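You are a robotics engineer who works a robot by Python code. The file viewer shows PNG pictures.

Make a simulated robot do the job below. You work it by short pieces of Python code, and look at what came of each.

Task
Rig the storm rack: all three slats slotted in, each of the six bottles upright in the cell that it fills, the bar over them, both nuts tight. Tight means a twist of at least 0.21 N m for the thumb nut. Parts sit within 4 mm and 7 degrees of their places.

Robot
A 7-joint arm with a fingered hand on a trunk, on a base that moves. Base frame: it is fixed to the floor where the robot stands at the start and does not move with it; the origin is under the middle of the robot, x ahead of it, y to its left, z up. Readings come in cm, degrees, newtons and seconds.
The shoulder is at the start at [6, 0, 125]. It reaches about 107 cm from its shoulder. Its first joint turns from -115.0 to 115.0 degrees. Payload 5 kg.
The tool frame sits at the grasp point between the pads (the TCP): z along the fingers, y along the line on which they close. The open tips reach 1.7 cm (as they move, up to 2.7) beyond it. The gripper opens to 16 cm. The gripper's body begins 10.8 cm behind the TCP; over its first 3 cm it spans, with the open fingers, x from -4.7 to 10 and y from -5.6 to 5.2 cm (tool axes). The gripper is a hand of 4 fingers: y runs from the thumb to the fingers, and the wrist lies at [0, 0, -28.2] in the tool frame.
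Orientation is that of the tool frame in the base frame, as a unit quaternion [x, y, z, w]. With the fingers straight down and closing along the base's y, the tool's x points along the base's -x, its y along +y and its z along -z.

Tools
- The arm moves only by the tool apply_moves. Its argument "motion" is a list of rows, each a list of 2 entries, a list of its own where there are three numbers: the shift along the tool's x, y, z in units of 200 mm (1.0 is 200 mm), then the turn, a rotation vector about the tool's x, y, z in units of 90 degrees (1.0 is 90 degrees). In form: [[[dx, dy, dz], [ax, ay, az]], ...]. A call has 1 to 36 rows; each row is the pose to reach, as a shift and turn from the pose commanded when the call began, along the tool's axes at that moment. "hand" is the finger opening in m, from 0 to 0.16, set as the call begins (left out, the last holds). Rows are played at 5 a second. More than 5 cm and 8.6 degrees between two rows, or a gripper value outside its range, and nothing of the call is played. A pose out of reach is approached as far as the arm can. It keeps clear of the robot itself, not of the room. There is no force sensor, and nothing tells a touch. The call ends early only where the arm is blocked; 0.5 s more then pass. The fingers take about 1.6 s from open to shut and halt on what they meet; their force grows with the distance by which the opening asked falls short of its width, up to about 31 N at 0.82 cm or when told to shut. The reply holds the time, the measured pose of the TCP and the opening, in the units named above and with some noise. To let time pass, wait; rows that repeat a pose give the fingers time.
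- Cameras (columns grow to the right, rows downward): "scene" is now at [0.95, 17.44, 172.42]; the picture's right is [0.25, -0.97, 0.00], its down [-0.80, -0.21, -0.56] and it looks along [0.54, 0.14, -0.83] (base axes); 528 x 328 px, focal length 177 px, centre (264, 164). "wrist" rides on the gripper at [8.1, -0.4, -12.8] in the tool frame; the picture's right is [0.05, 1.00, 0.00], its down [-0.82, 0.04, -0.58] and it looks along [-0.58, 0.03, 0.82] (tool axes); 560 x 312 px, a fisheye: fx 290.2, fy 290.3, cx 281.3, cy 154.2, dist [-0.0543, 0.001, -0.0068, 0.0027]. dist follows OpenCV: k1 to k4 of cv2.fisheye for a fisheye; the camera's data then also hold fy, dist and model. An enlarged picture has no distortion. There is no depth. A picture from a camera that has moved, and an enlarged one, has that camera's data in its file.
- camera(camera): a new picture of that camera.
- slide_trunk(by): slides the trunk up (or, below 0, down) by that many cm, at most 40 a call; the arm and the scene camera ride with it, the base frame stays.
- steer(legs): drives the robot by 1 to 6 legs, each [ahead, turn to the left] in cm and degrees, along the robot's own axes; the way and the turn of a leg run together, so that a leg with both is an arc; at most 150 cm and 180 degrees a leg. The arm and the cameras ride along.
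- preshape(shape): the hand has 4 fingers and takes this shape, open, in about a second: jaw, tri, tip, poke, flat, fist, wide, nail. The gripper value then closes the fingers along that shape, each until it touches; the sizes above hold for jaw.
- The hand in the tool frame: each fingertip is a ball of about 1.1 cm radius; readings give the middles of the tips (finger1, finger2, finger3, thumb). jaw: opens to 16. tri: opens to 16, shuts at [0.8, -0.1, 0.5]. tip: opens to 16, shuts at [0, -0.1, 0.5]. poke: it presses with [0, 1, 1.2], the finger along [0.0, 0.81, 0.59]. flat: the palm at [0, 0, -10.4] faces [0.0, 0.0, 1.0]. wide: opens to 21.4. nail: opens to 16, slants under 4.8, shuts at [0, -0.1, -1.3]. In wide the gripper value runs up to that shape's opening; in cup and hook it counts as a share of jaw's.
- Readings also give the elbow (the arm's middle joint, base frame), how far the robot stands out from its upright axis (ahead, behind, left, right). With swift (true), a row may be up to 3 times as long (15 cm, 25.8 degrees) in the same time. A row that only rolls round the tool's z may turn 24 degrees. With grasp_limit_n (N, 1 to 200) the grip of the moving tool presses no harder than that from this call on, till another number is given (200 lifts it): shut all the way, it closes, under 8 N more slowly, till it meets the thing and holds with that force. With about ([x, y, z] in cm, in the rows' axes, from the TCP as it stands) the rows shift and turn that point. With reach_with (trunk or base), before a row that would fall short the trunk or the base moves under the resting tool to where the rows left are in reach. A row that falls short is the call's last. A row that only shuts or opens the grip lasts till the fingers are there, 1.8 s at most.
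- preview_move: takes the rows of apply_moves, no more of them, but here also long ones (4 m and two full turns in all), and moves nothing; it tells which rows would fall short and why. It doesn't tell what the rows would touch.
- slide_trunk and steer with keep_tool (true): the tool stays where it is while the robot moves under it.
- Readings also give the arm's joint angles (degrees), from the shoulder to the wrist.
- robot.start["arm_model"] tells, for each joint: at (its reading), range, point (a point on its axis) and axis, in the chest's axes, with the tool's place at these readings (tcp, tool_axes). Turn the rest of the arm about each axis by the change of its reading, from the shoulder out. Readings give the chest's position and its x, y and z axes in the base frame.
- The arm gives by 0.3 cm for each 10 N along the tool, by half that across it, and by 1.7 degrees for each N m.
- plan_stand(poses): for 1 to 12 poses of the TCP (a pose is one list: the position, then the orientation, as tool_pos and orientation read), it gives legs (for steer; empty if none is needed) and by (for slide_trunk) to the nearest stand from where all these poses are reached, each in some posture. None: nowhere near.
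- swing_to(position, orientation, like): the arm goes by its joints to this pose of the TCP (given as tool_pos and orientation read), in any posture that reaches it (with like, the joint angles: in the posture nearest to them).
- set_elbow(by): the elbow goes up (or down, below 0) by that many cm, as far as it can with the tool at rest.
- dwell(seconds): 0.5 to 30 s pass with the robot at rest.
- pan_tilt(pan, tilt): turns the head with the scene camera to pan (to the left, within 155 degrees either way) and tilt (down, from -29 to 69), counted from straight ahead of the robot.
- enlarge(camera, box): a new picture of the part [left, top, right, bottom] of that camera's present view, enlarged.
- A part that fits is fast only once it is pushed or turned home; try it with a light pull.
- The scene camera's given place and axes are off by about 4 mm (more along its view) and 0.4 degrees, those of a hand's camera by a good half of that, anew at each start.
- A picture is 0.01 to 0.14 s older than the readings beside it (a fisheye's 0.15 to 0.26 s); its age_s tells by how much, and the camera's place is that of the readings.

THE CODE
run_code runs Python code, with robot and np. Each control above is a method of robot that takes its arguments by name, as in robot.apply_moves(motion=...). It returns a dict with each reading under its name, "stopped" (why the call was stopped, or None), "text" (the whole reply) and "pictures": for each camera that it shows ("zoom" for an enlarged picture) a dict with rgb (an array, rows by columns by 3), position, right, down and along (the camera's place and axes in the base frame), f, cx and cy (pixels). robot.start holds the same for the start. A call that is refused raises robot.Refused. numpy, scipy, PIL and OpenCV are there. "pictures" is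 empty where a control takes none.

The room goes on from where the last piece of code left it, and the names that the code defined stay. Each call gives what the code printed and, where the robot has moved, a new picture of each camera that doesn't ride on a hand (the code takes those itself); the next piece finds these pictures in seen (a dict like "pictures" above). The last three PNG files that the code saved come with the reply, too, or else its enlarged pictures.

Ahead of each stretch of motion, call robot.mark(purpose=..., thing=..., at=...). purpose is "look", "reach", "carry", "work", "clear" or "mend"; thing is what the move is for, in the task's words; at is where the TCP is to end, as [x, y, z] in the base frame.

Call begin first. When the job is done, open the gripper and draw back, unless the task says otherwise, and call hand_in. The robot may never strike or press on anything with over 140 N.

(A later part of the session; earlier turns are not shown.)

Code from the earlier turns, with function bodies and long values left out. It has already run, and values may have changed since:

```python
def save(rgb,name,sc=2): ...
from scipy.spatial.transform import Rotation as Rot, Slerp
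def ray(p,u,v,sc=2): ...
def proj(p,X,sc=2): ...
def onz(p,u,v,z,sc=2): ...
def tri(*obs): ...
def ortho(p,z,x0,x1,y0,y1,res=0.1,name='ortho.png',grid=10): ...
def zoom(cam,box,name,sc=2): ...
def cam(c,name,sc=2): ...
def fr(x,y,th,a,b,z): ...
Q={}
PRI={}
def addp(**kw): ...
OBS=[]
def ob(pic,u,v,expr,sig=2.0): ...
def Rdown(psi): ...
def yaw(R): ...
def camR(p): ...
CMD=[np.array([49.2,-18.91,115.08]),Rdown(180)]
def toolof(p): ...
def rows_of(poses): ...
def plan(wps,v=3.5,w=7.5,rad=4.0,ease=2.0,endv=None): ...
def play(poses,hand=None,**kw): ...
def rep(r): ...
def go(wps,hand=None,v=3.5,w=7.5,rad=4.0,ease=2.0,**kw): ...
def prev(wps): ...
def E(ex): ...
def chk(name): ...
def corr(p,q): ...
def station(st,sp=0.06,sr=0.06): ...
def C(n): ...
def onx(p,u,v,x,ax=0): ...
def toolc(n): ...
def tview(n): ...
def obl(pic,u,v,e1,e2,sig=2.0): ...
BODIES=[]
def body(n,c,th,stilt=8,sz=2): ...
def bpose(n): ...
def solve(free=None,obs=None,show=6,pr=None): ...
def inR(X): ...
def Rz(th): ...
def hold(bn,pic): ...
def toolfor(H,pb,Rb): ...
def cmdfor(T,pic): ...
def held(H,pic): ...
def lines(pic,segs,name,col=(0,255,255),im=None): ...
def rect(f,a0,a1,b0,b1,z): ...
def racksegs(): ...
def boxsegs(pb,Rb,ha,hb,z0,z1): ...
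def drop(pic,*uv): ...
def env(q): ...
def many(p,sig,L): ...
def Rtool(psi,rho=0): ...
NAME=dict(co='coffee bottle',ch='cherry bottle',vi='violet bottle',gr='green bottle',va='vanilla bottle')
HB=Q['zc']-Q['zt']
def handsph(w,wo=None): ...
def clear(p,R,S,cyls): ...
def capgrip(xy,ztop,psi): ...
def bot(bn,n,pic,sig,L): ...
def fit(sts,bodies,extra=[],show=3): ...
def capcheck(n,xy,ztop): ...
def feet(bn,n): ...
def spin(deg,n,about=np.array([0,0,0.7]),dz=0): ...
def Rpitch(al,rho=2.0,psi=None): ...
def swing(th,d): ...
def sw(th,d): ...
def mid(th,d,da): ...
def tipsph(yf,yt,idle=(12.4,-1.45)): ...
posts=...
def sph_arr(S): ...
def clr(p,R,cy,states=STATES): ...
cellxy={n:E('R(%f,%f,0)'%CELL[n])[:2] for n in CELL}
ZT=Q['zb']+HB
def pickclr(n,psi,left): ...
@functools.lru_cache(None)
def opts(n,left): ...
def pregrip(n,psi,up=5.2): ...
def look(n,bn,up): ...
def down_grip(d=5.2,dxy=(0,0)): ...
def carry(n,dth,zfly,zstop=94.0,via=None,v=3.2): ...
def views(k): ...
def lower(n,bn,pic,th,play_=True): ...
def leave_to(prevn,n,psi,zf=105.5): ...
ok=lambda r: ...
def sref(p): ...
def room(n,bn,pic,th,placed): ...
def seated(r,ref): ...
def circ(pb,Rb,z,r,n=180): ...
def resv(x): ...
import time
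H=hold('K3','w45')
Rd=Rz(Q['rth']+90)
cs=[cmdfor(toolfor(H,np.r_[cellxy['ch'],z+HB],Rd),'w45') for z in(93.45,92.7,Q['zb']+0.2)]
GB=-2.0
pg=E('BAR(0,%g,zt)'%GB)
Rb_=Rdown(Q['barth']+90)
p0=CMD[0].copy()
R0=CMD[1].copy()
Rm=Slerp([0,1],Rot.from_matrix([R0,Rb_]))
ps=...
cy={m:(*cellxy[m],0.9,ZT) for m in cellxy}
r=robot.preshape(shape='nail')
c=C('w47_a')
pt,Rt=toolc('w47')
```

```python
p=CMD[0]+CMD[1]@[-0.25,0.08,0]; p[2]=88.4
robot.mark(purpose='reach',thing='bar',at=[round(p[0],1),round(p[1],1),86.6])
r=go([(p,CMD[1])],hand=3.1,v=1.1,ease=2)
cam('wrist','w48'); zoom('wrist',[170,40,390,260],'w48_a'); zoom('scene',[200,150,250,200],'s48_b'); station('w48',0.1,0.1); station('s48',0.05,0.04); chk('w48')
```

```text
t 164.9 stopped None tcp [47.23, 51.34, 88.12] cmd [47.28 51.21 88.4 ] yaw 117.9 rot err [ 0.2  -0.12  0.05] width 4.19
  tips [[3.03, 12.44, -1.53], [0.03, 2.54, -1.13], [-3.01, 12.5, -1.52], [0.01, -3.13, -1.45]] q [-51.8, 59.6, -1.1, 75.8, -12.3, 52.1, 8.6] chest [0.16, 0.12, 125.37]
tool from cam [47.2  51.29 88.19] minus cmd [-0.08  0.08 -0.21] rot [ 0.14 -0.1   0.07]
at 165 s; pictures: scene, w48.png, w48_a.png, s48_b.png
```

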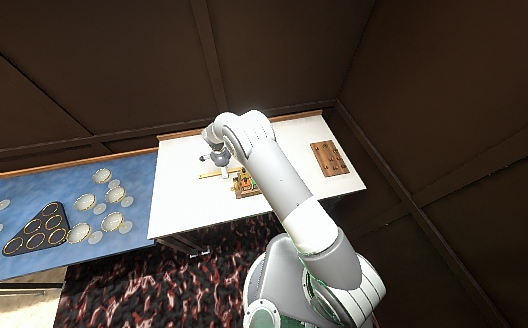

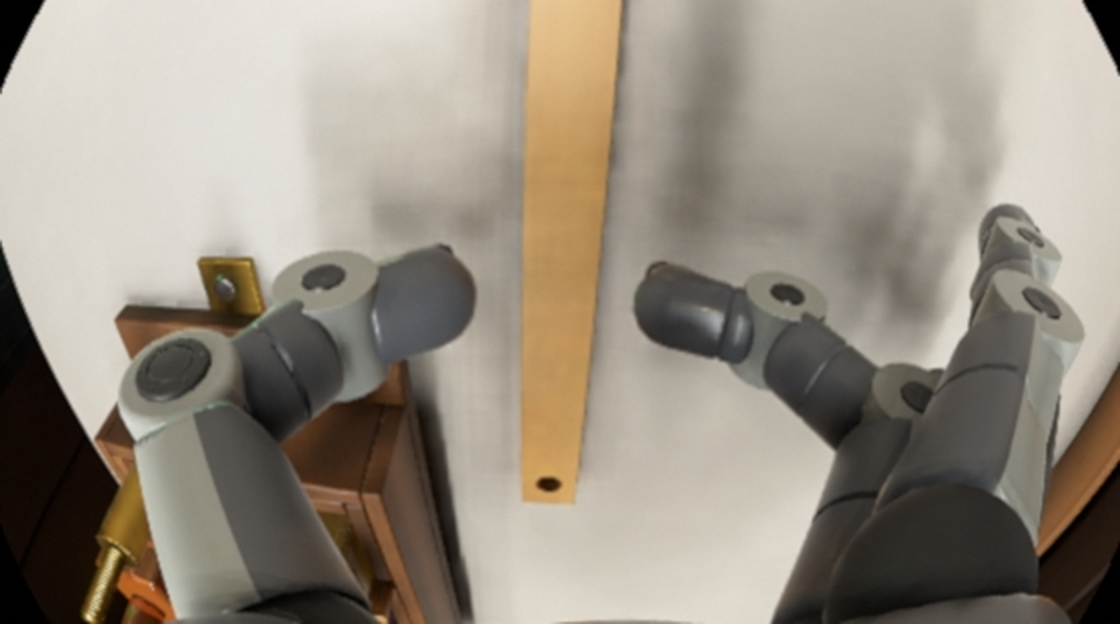

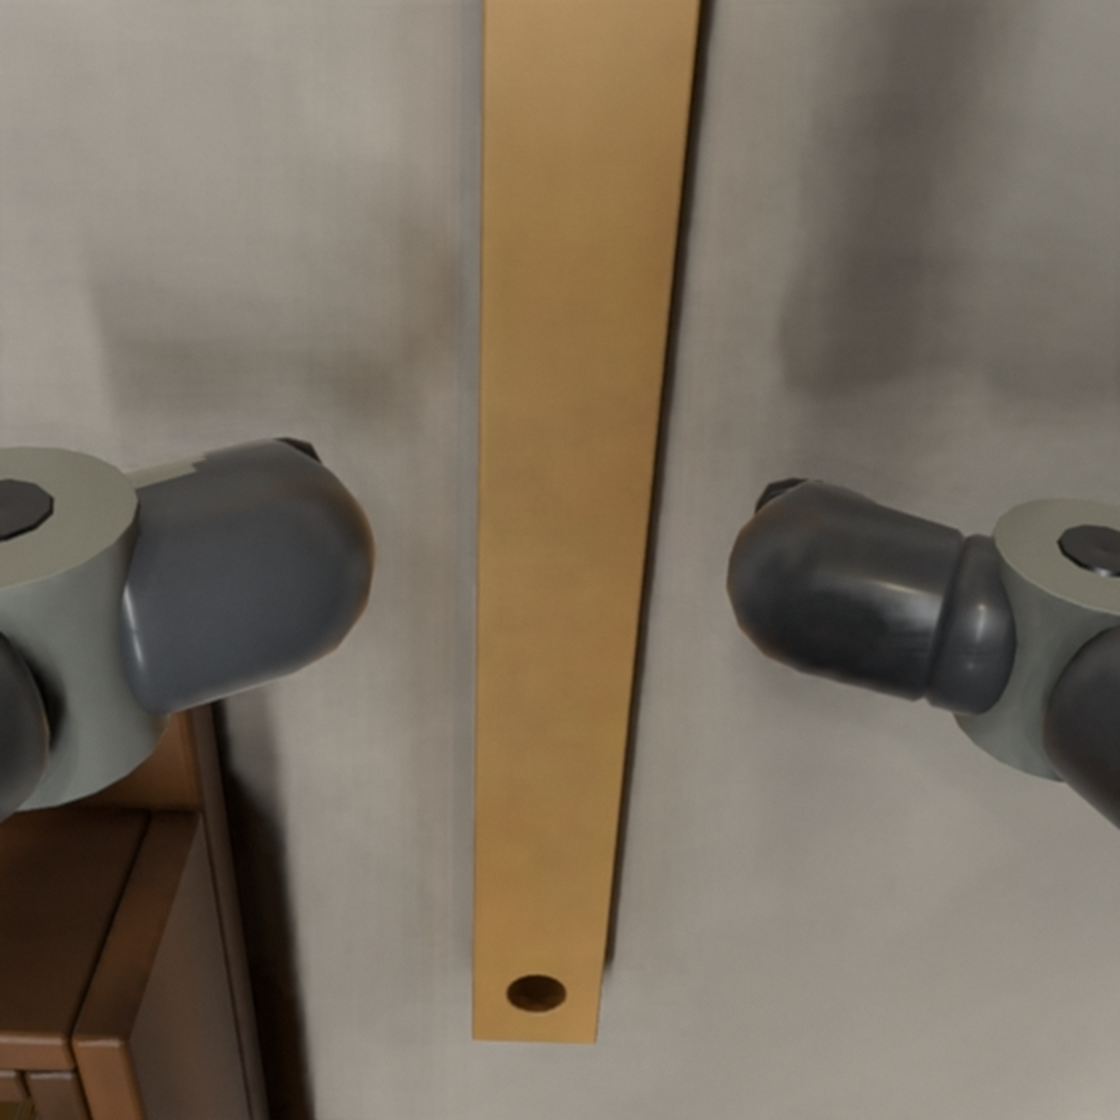

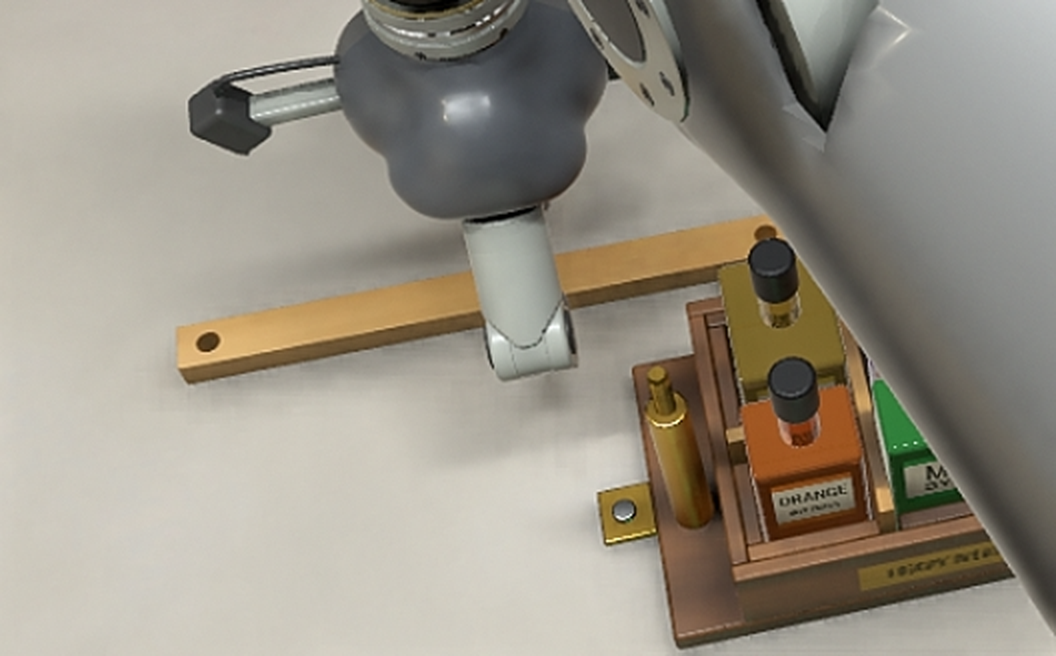

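```python
c=C('w48_a'); pt,Rt=toolc('w48')
for uv in[(472,1039),(596,1043),(536,993),(485,2),(699,2)]:
    X=onz(c,*uv,Q['zbar']); print(uv,inR(X),Rt.T@(X-pt))
p=CMD[0].copy(); p[2]=86.3
r=go([(p,CMD[1])],v=0.7,ease=2)
cam('wrist','w49'); zoom('wrist',[170,40,390,260],'w49_a'); station('w49',0.1,0.1); chk('w49')
```

```text
(472, 1039) [10.2   5.49 87.34] [-11.15  -1.22   0.88]
(596, 1043) [12.31  5.5  87.34] [-11.15   0.89   0.87]
(536, 993) [11.24  6.78 87.34] [-9.87 -0.18  0.87]
(485, 2) [10.22 21.88 87.34] [ 5.24 -1.19  0.85]
(699, 2) [12.3  21.99 87.34] [5.34 0.89 0.85]
t 166.4 stopped None tcp [47.27, 51.24, 86.16] cmd [47.28 51.21 86.3 ] yaw 117.9 rot err [ 0.2  -0.12  0.05] width 3.1
  tips [[2.96, 12.34, -1.31], [0.03, 2.54, -1.13], [-3.01, 12.5, -1.52], [0.02, -2.93, -1.36]] q [-51.7, 61.8, -1.0, 74.9, -11.9, 50.5, 9.2] chest [0.16, 0.12, 125.37]
tool from cam [47.4  51.36 86.15] minus cmd [ 0.11  0.14 -0.15] rot [ 0.09 -0.05  0.05]
at 166 s; pictures: scene, w49.png, w49_a.png
```

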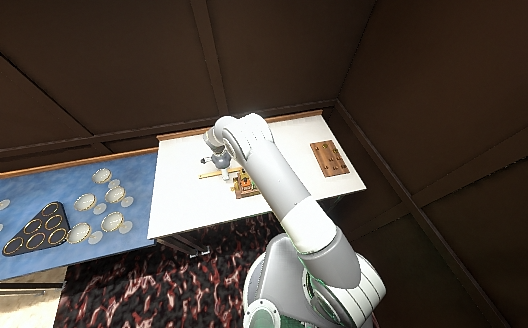

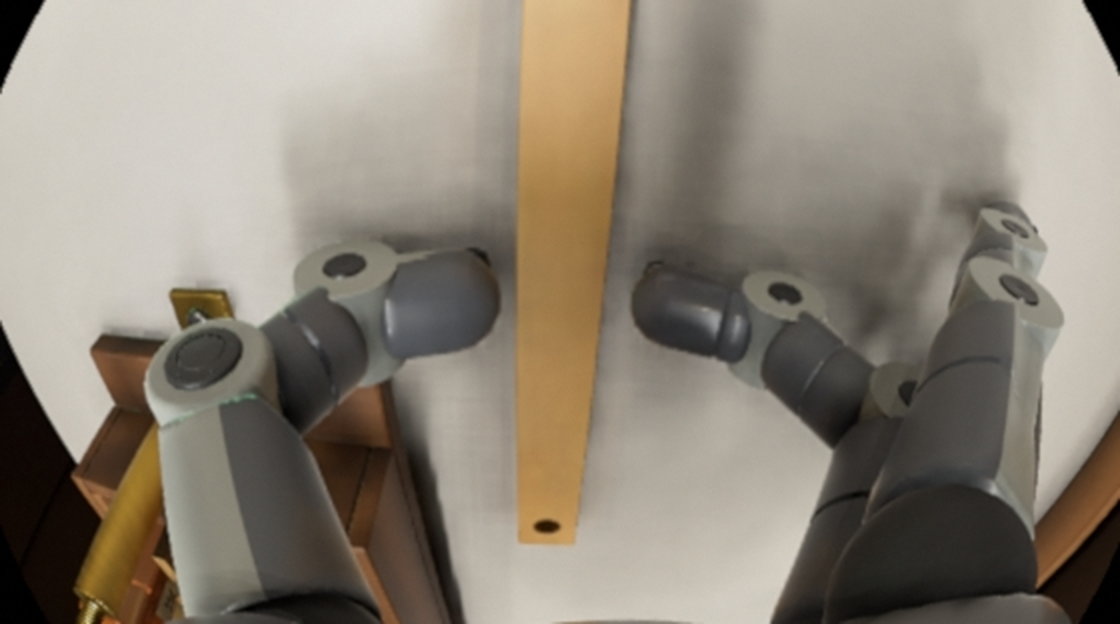

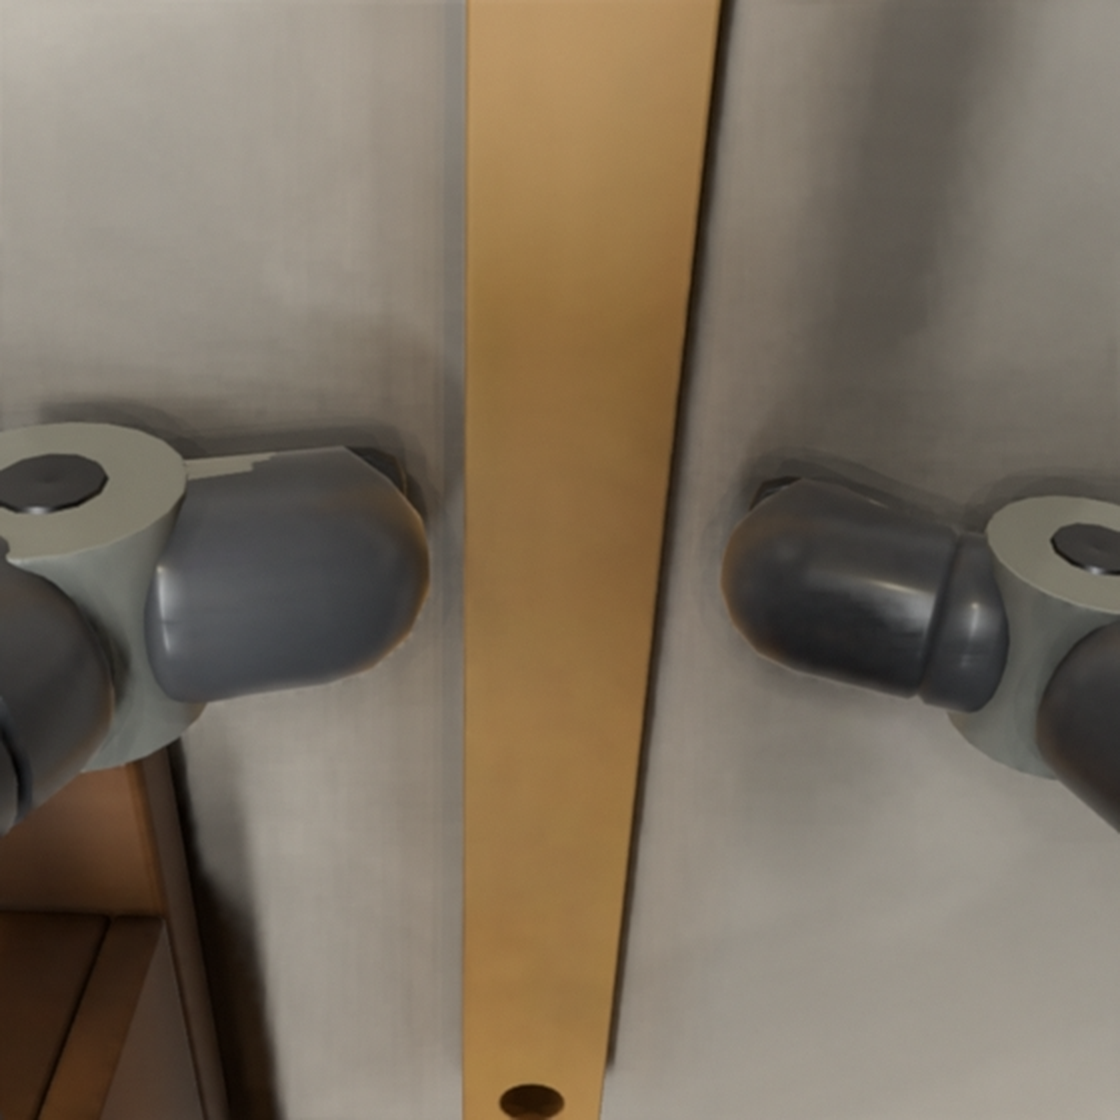

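```python
p=CMD[0]+CMD[1]@[0,-0.08,0]; p[2]=86.13
r=play([(p,CMD[1]),(p,CMD[1])])
r=play([(p,CMD[1])],hand=0,grasp_limit_n=12)
time.sleep(0.8)
cam('wrist','w50'); zoom('wrist',[170,60,390,280],'w50_a'); station('w50',0.1,0.1); chk('w50')
```

```text
t 167.0 stopped None tcp [47.22, 51.26, 85.99] cmd [47.21 51.18 86.13] yaw 117.9 rot err [ 0.2  -0.12  0.05] width 3.1
  tips [[2.96, 12.34, -1.31], [0.03, 2.54, -1.13], [-3.01, 12.5, -1.52], [0.02, -2.93, -1.36]] q [-51.8, 61.9, -1.0, 75.2, -11.8, 50.1, 9.3] chest [0.16, 0.11, 125.37]
t 167.7 stopped None tcp [47.18, 51.26, 86.02] cmd [47.21 51.18 86.13] yaw 117.9 rot err [ 0.2  -0.12  0.05] width 1.86
  tips [[2.96, 12.34, -1.31], [-0.02, 1.93, -1.12], [-3.01, 12.5, -1.52], [0.0, -2.35, -1.3]] q [-51.8, 61.8, -1.0, 75.1, -11.8, 50.2, 9.3] chest [0.15, 0.1, 125.37]
tool from cam [47.04 51.28 86.04] minus cmd [-0.17  0.1  -0.09] rot [ 0.16 -0.04 -0.03]
at 168 s; pictures: scene, w50.png, w50_a.png
```

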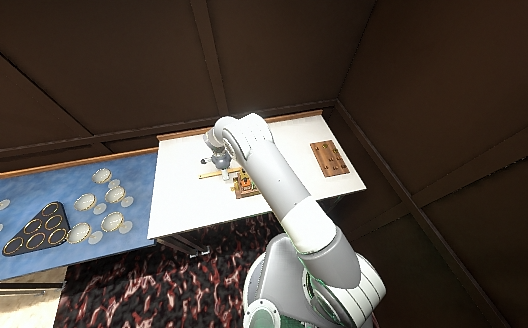

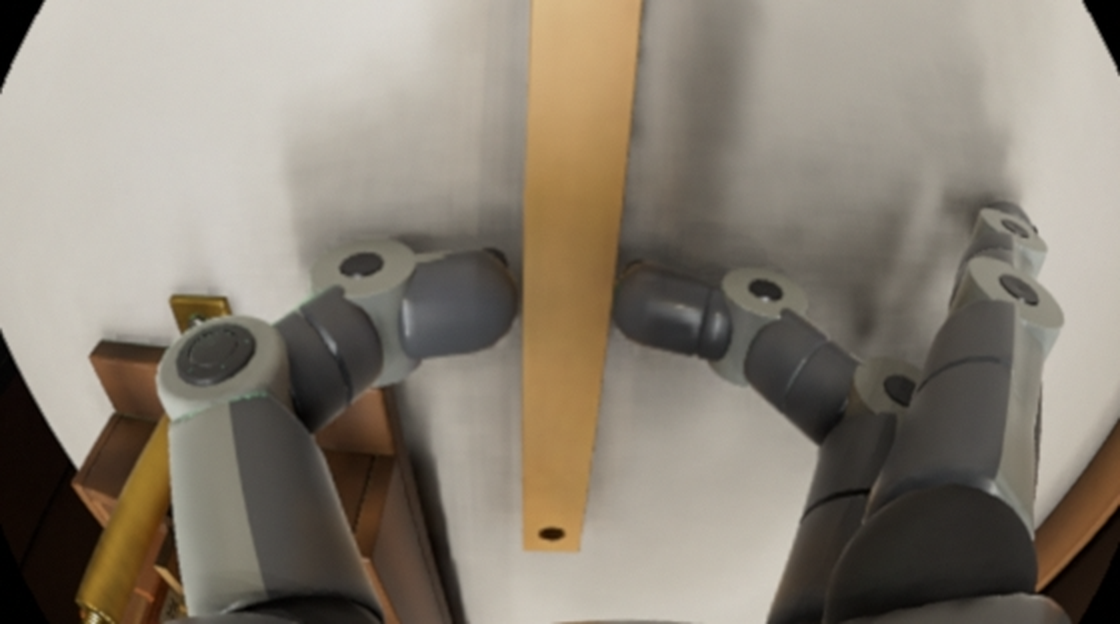

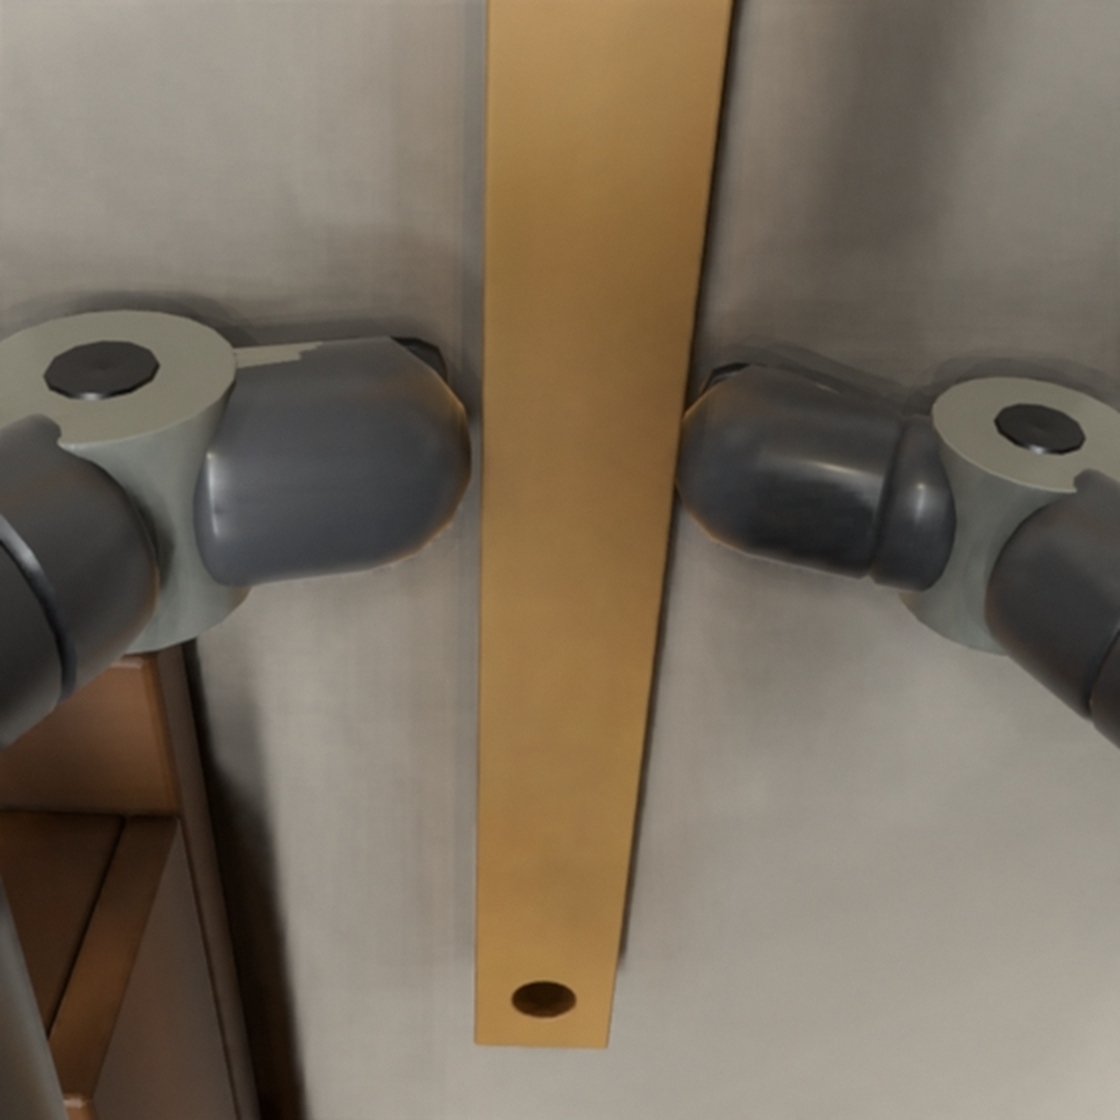

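```python
time.sleep(1.0)
z=zoom('wrist',[230,110,340,190],'w50_b'); print(z.get('age_s'))
```

```text
0.195
at 168 s; pictures: w50_b.png
```

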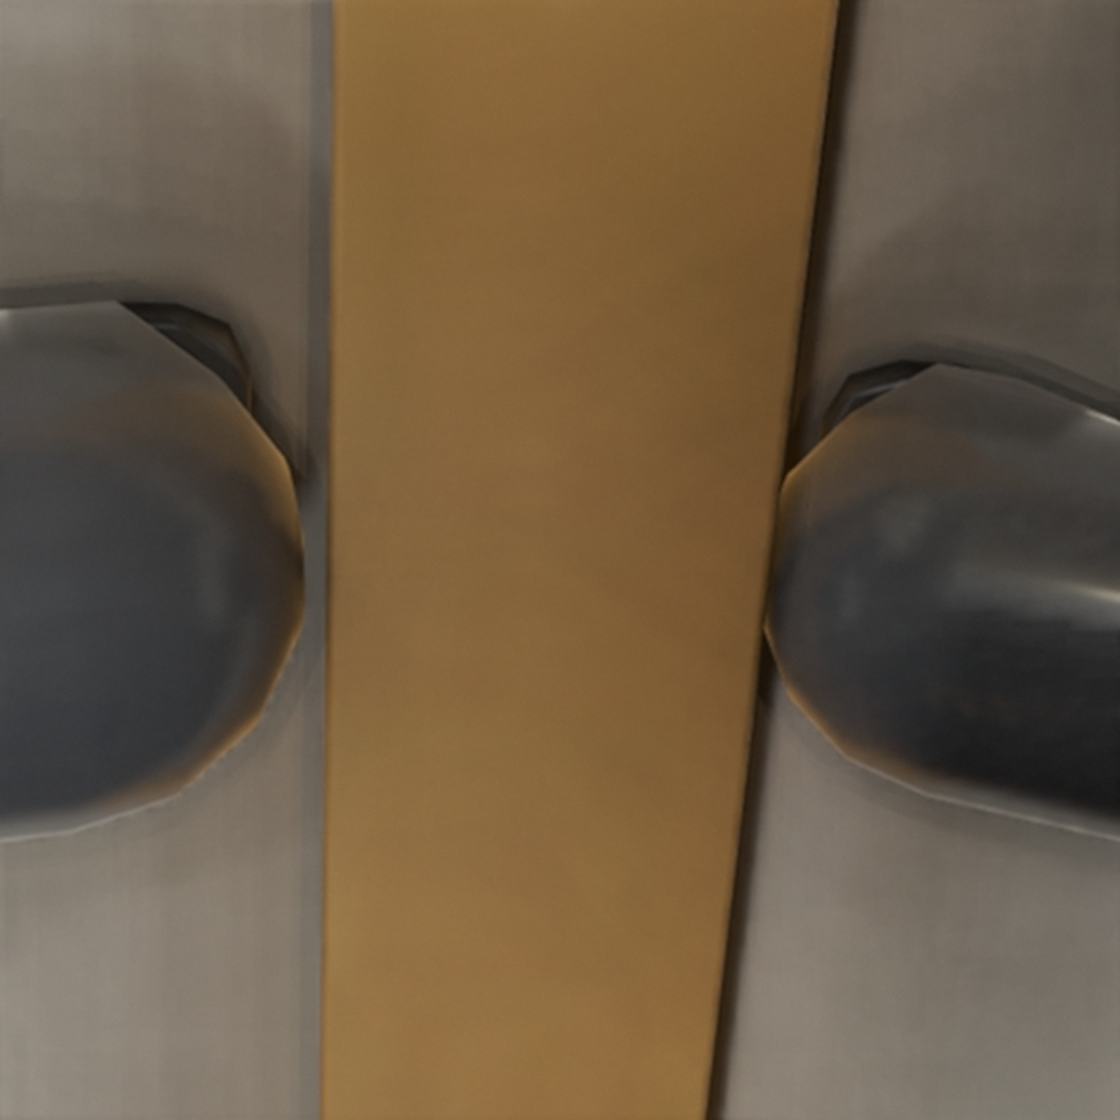

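```python
robot.mark(purpose='carry',thing='bar',at=E('R(ap,-2.0,zs)').round(1).tolist())
r=go([(CMD[0]+[0,0,4.5],CMD[1])],v=0.8,ease=1.5)
cam('wrist','w51'); zoom('wrist',[170,60,390,280],'w51_a'); zoom('scene',[200,150,250,200],'s51_b'); station('w51',0.1,0.1); station('s51',0.05,0.04); chk('w51')
```

```text
t 169.8 stopped None tcp [47.29, 51.21, 90.36] cmd [47.21 51.18 90.63] yaw 117.9 rot err [ 0.2  -0.12  0.05] width 1.59
  tips [[2.94, 9.56, 0.39], [0.04, 1.62, -1.2], [-2.98, 9.54, 0.52], [0.07, -2.26, -1.44]] q [-51.8, 57.2, -1.2, 76.6, -12.9, 53.9, 8.1] chest [0.17, 0.13, 125.37]
tool from cam [47.2  51.34 90.46] minus cmd [-0.01  0.16 -0.17] rot [0.05 0.06 0.09]
at 170 s; pictures: scene, w51.png, w51_a.png, s51_b.png
```

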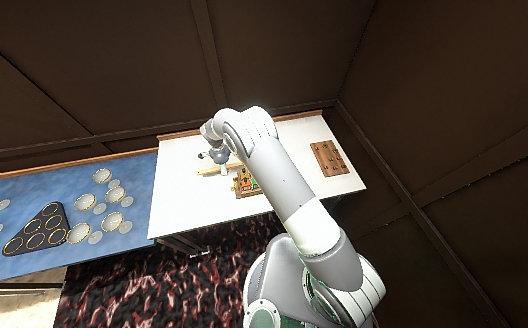

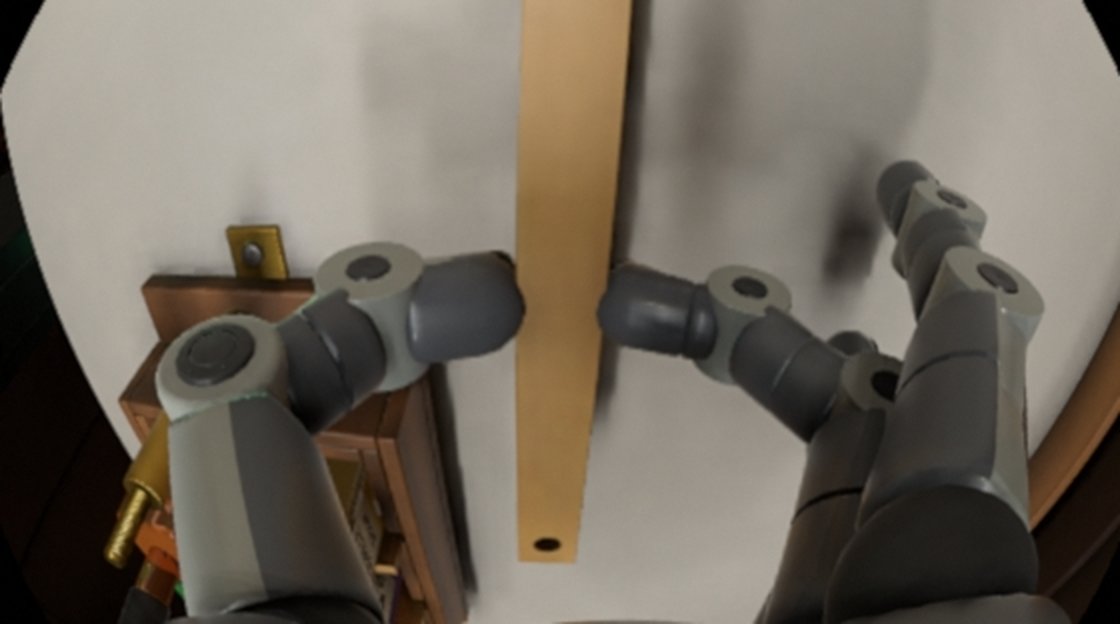

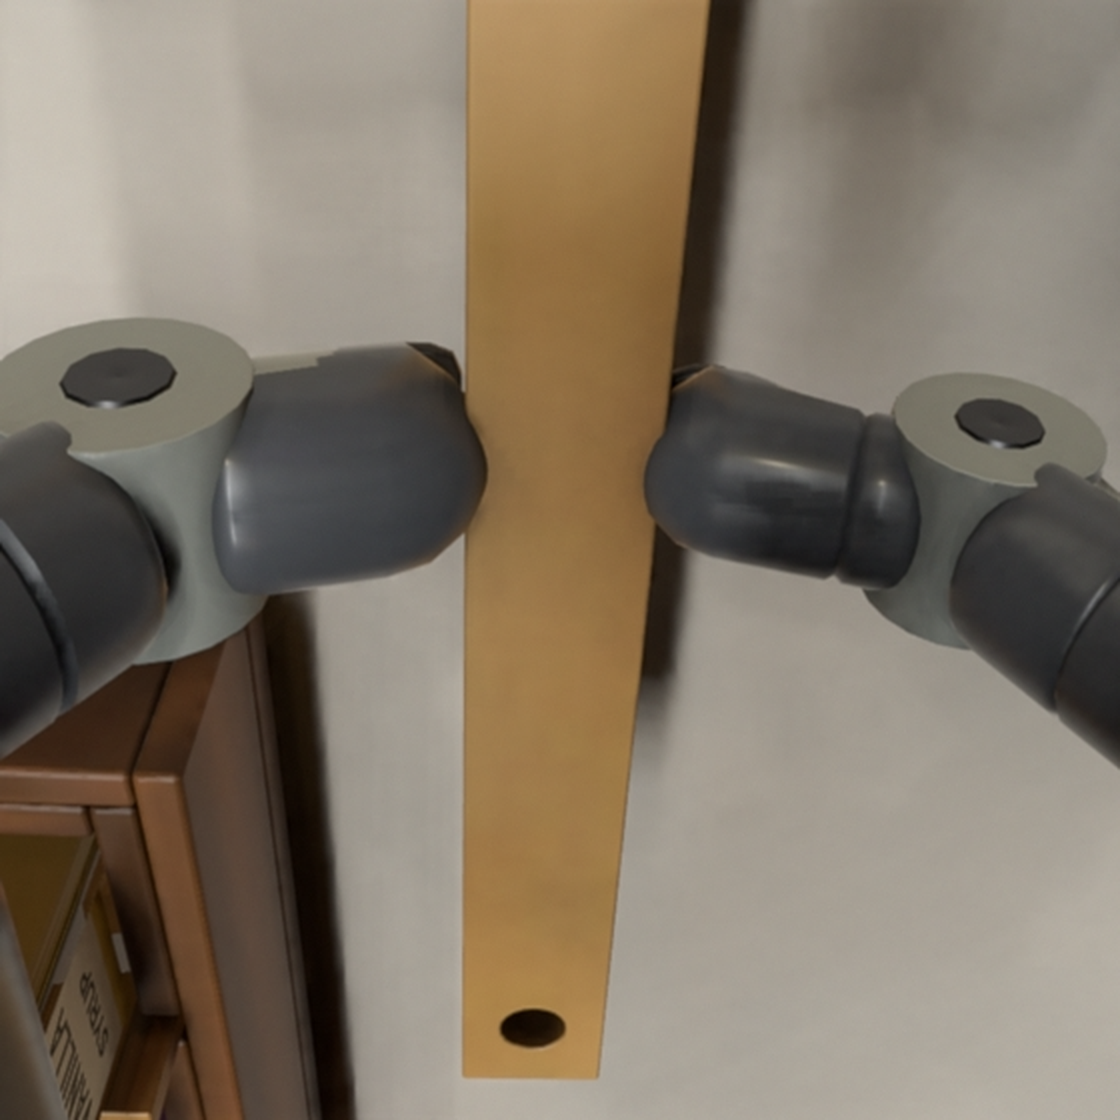

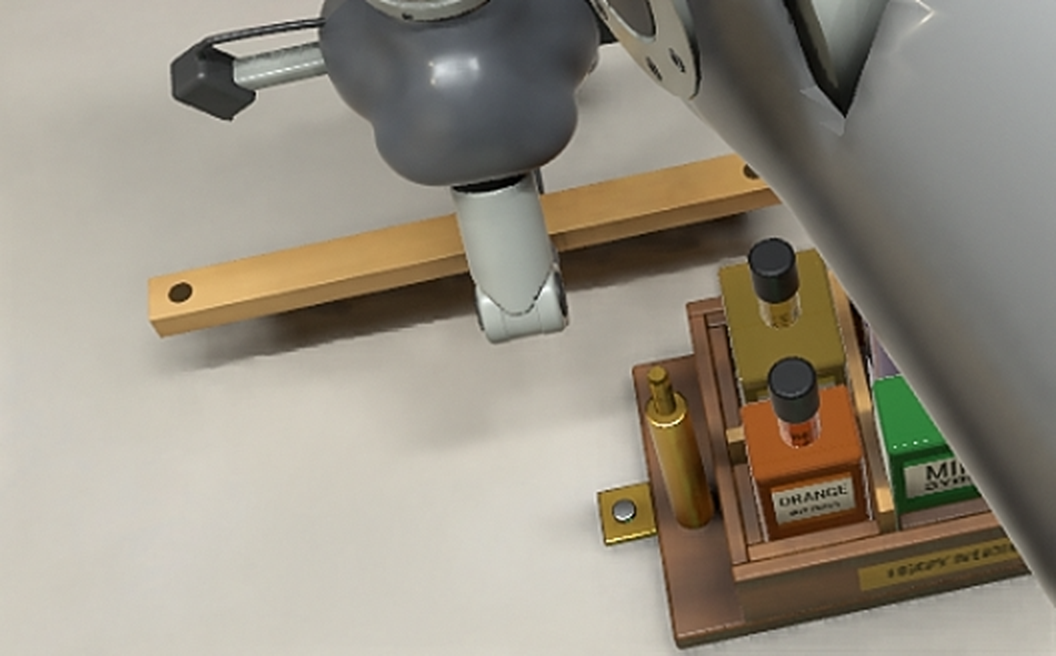

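```python
Q['barW']=1.045
def barw(bn,p,hole,c1,c2,e):
    ob(p,*hole,bn+'(0,-barH,0)',1.5); ob(p,*c1,bn+'(-barW,-barL,0)',1.5); ob(p,*c2,bn+'(barW,-barL,0)',1.5)
    for u,v,s in e: obl(p,u,v,bn+'(%d*barW,-3,0)'%s,bn+'(%d*barW,3,0)'%s,1.5)
body('B1',[46.2,53.1,91.4],27.9)
barw('B1','w51_a',(532,1028),(463,1077),(598,1079),[(469,3,-1),(710,3,1),(466,340,-1),(678,320,1)])
many('w51_a',2,[(182,777,'R(A0,B1,zw)')])
many('s51_b',1.5,[(180,292,'B1(0,barH,0)'),(148,279,'B1(barW,barL,0)'),(149,320,'B1(-barW,barL,0)'),(161,337,'B1(-barW,barL,zt-zbar)'),(755,171,'B1(0,-barH,0)'),(658,375,'R(ap,Bp,zp)'),(624,510,'R(0,Bs,zsc)'),(677,640,'R(-A0,B0,zb)')])
obl('s51_b',720,156,'B1(barW,-barL,0)','B1(barW,barL,0)',1.5); obl('s51_b',760,207,'B1(-barW,-barL,zt-zbar)','B1(-barW,barL,zt-zbar)',1.5)
fit(['w51','s51'],['B1'])
H=hold('B1','w51'); print(H[0],Rot.from_matrix(np.array([[0,1,0],[1,0,0],[0,0,-1]]).T@H[1]).as_rotvec(degrees=True)); print(E('B1(0,barH,0)'),E('B1(0,-barH,0)'))
```

```text
Traceback (most recent call last):
  File "code17", line 34, in solve
    s=least_squares(res,[Q[k] for k in keys],loss='soft_l1',f_scale=1.5,x_scale='jac',max_nfev=30,ftol=1e-5)
  File "code17", line 29, in res
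    X=np.array([eval(o[3],e) for o in gp[p]]); r.append(((proj(c,X)-Ap[p][0])/Ap[p][1]).ravel())
                ~~~~^^^^^^^^
  File "code7", line 35, in <lambda>
    e['R']=lambda a,b,z: fr(q['rx'],q['ry'],q['rth'],a,b,z)
                         ~~^^^^^^^^^^^^^^^^^^^^^^^^^^^^^^^^
  File "code7", line 19, in fr
    return np.array([x+a*c-b*s,y+a*s+b*c,z])
                           ~^~
TypeError: unsupported operand type(s) for *: 'function' and 'float'
at 170 s; pictures: none, as the robot has not moved
```

```python
BODIES.remove('B1')
for s in('x','y','z','th','pi','ro'): Q.pop('B1'+s); PRI.pop('B1'+s)
OBS[:]=[o for o in OBS if o[0] not in('w51_a','s51_b')]
body('Y1',[46.2,53.1,91.4],27.9)
barw('Y1','w51_a',(532,1028),(463,1077),(598,1079),[(469,3,-1),(710,3,1),(466,340,-1),(678,320,1)])
many('w51_a',2,[(182,777,'R(A0,B1,zw)')])
many('s51_b',1.5,[(180,292,'Y1(0,barH,0)'),(148,279,'Y1(barW,barL,0)'),(149,320,'Y1(-barW,barL,0)'),(161,337,'Y1(-barW,barL,zt-zbar)'),(755,171,'Y1(0,-barH,0)'),(658,375,'R(ap,Bp,zp)'),(624,510,'R(0,Bs,zsc)'),(677,640,'R(-A0,B0,zb)')])
obl('s51_b',720,156,'Y1(barW,-barL,0)','Y1(barW,barL,0)',1.5); obl('s51_b',760,207,'Y1(-barW,-barL,zt-zbar)','Y1(-barW,barL,zt-zbar)',1.5)
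fit(['w51','s51'],['Y1'])
H=hold('Y1','w51'); print(H[0],Rot.from_matrix(np.array([[0,1,0],[1,0,0],[0,0,-1]]).T@H[1]).as_rotvec(degrees=True)); print(E('Y1(0,barH,0)'),E('Y1(0,-barH,0)'))
```

```text
w51_dx=0.05±0.04, w51_ex=0.02±0.10, w51_dy=0.08±0.07, w51_ey=-0.01±0.10, w51_dz=-0.01±0.05, w51_ez=0.03±0.10, s51_dx=0.02±0.04, s51_ex=0.01±0.03, s51_dy=0.01±0.04, s51_ey=-0.02±0.03, s51_dz=0.00±0.05, s51_ez=-0.00±0.04, Y1x=46.12±0.03, Y1y=53.19±0.05, Y1z=91.95±0.04, Y1th=27.88±0.12, Y1pi=0.72±0.90, Y1ro=-2.17±0.23
rms 0.5405275029994434
s51_b (755, 171) Y1(0,-barH,0) [-1.28 -0.87]
s51_b (760, 207) (Y1(-barW,-barL,zt-zbar),Y1(-barW,barL,zt-zbar)) [1.47 0.  ]
s51_b (148, 279) Y1(barW,barL,0) [ 0.41 -1.05]
[ 2.09 -0.17 -1.5 ] [-2.24  0.7   0.  ]
[40.57 63.69 91.5 ] [51.68 42.7  92.4 ]
at 170 s; pictures: none, as the robot has not moved
```

```python
Rd=Rz(Q['rth']); g=cmdfor(toolfor(H,E('R(ap+0.25,0,101.6)'),Rd),'w51'); p0=CMD[0].copy(); R0=CMD[1].copy()
Rm=Slerp([0,1],Rot.from_matrix([R0,g[1]]))
ps=plan([(np.r_[p0[:2],103.2],Rm(0.5).as_matrix()),(np.r_[g[0][:2],103.2],g[1]),g],v=[2.4,2.8,1.2],w=3,rad=[5,2.5],ease=3); print(len(ps),g[0])
for p,R in ps[::2]: print(inR(p+R@(H[0]+H[1]@[-1.05,-13.2,-1.33])).round(1),end=' ')
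r=play(ps)
cam('wrist','w52'); zoom('wrist',[170,92,390,312],'w52_a'); zoom('scene',[222,135,298,202],'s52_rack'); station('w52',0.1,0.1); station('s52',0.05,0.04); chk('w52')
```

```text
18 [ 45.23  28.9  100.2 ]
[10.2  5.4 91.7] [10.2  5.4 94.3] [10.2  5.4 98.9] [  9.    3.6 103. ] [  6.   -1.  103.6] [  3.   -5.7 103.5] [ -0.1 -10.4 103.5] [ -1.9 -13.3 102. ] [ -2.  -13.4 100.6] t 173.6 stopped None tcp [45.29, 28.78, 100.05] cmd [ 45.23  28.9  100.2 ] yaw 118.0 rot err [ 0.08  0.09 -0.08] width 1.55
  tips [[2.94, 9.56, 0.39], [0.04, 1.62, -1.2], [-2.98, 9.54, 0.52], [0.07, -2.26, -1.44]] q [-35.9, 28.3, -1.1, 115.3, -6.1, 41.2, -7.4] chest [0.16, 0.08, 125.35]
tool from cam [ 45.34  28.85 100.05] minus cmd [ 0.11 -0.04 -0.15] rot [ 0.07  0.04 -0.04]
at 174 s; pictures: scene, w52.png, w52_a.png, s52_rack.png
```

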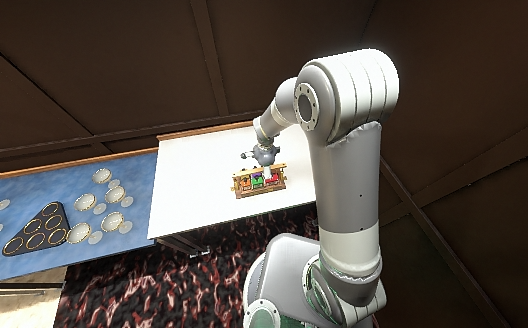

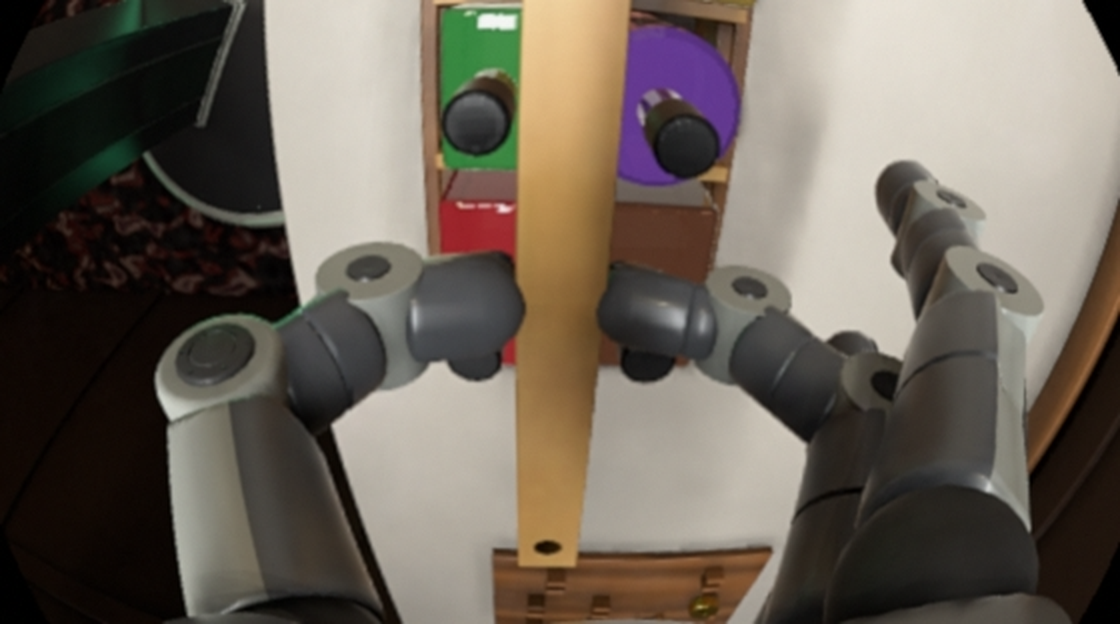

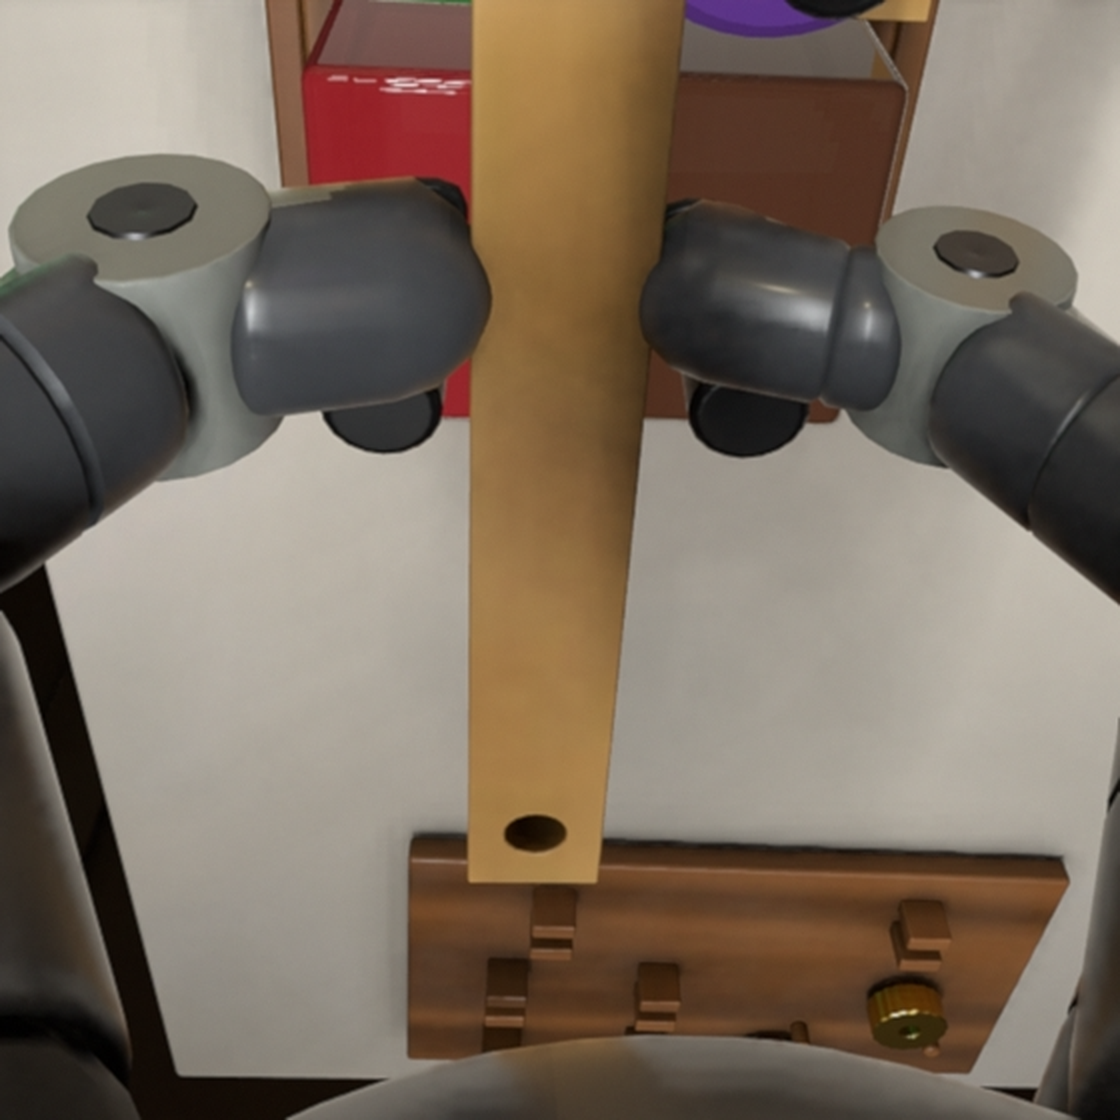

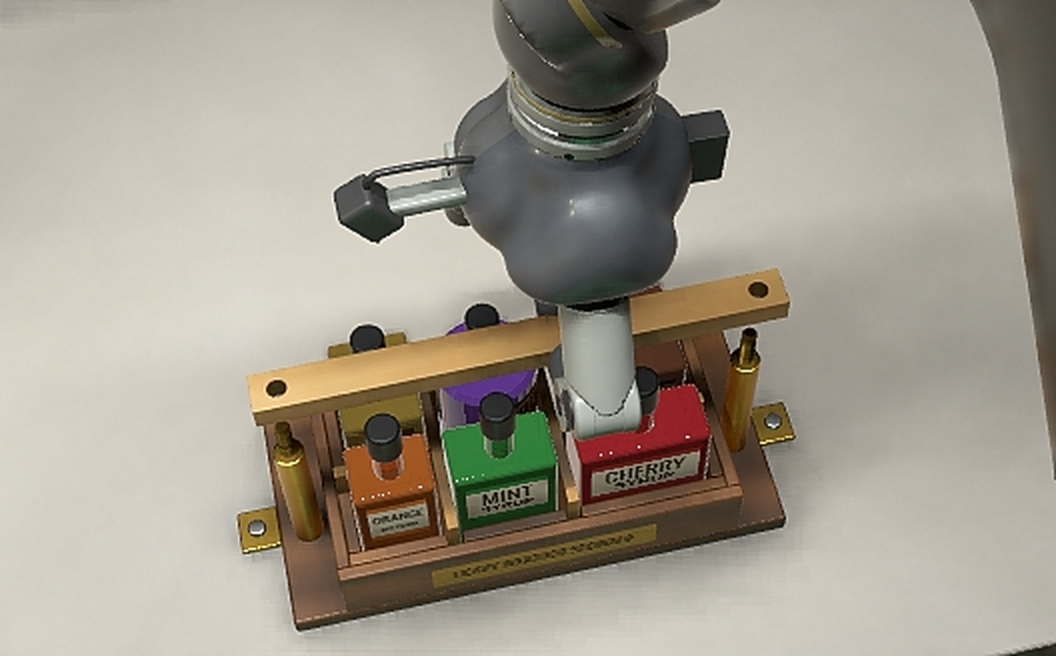

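```python
z=cam('scene','s52')
for nm,b in(('L',1),('R',-1)):
    u,v=proj(C('s52'),E('R(ap,%d*Bp,98)'%b))/2
    zoom('scene',[u-16,v-10,u+16,v+10],'s52_'+nm)
zoom('wrist',[200,0,400,140],'w52_b'); station('s52'); station('w52')
```

```text
at 174 s; pictures: s52_L.png, s52_R.png, w52_b.png
```

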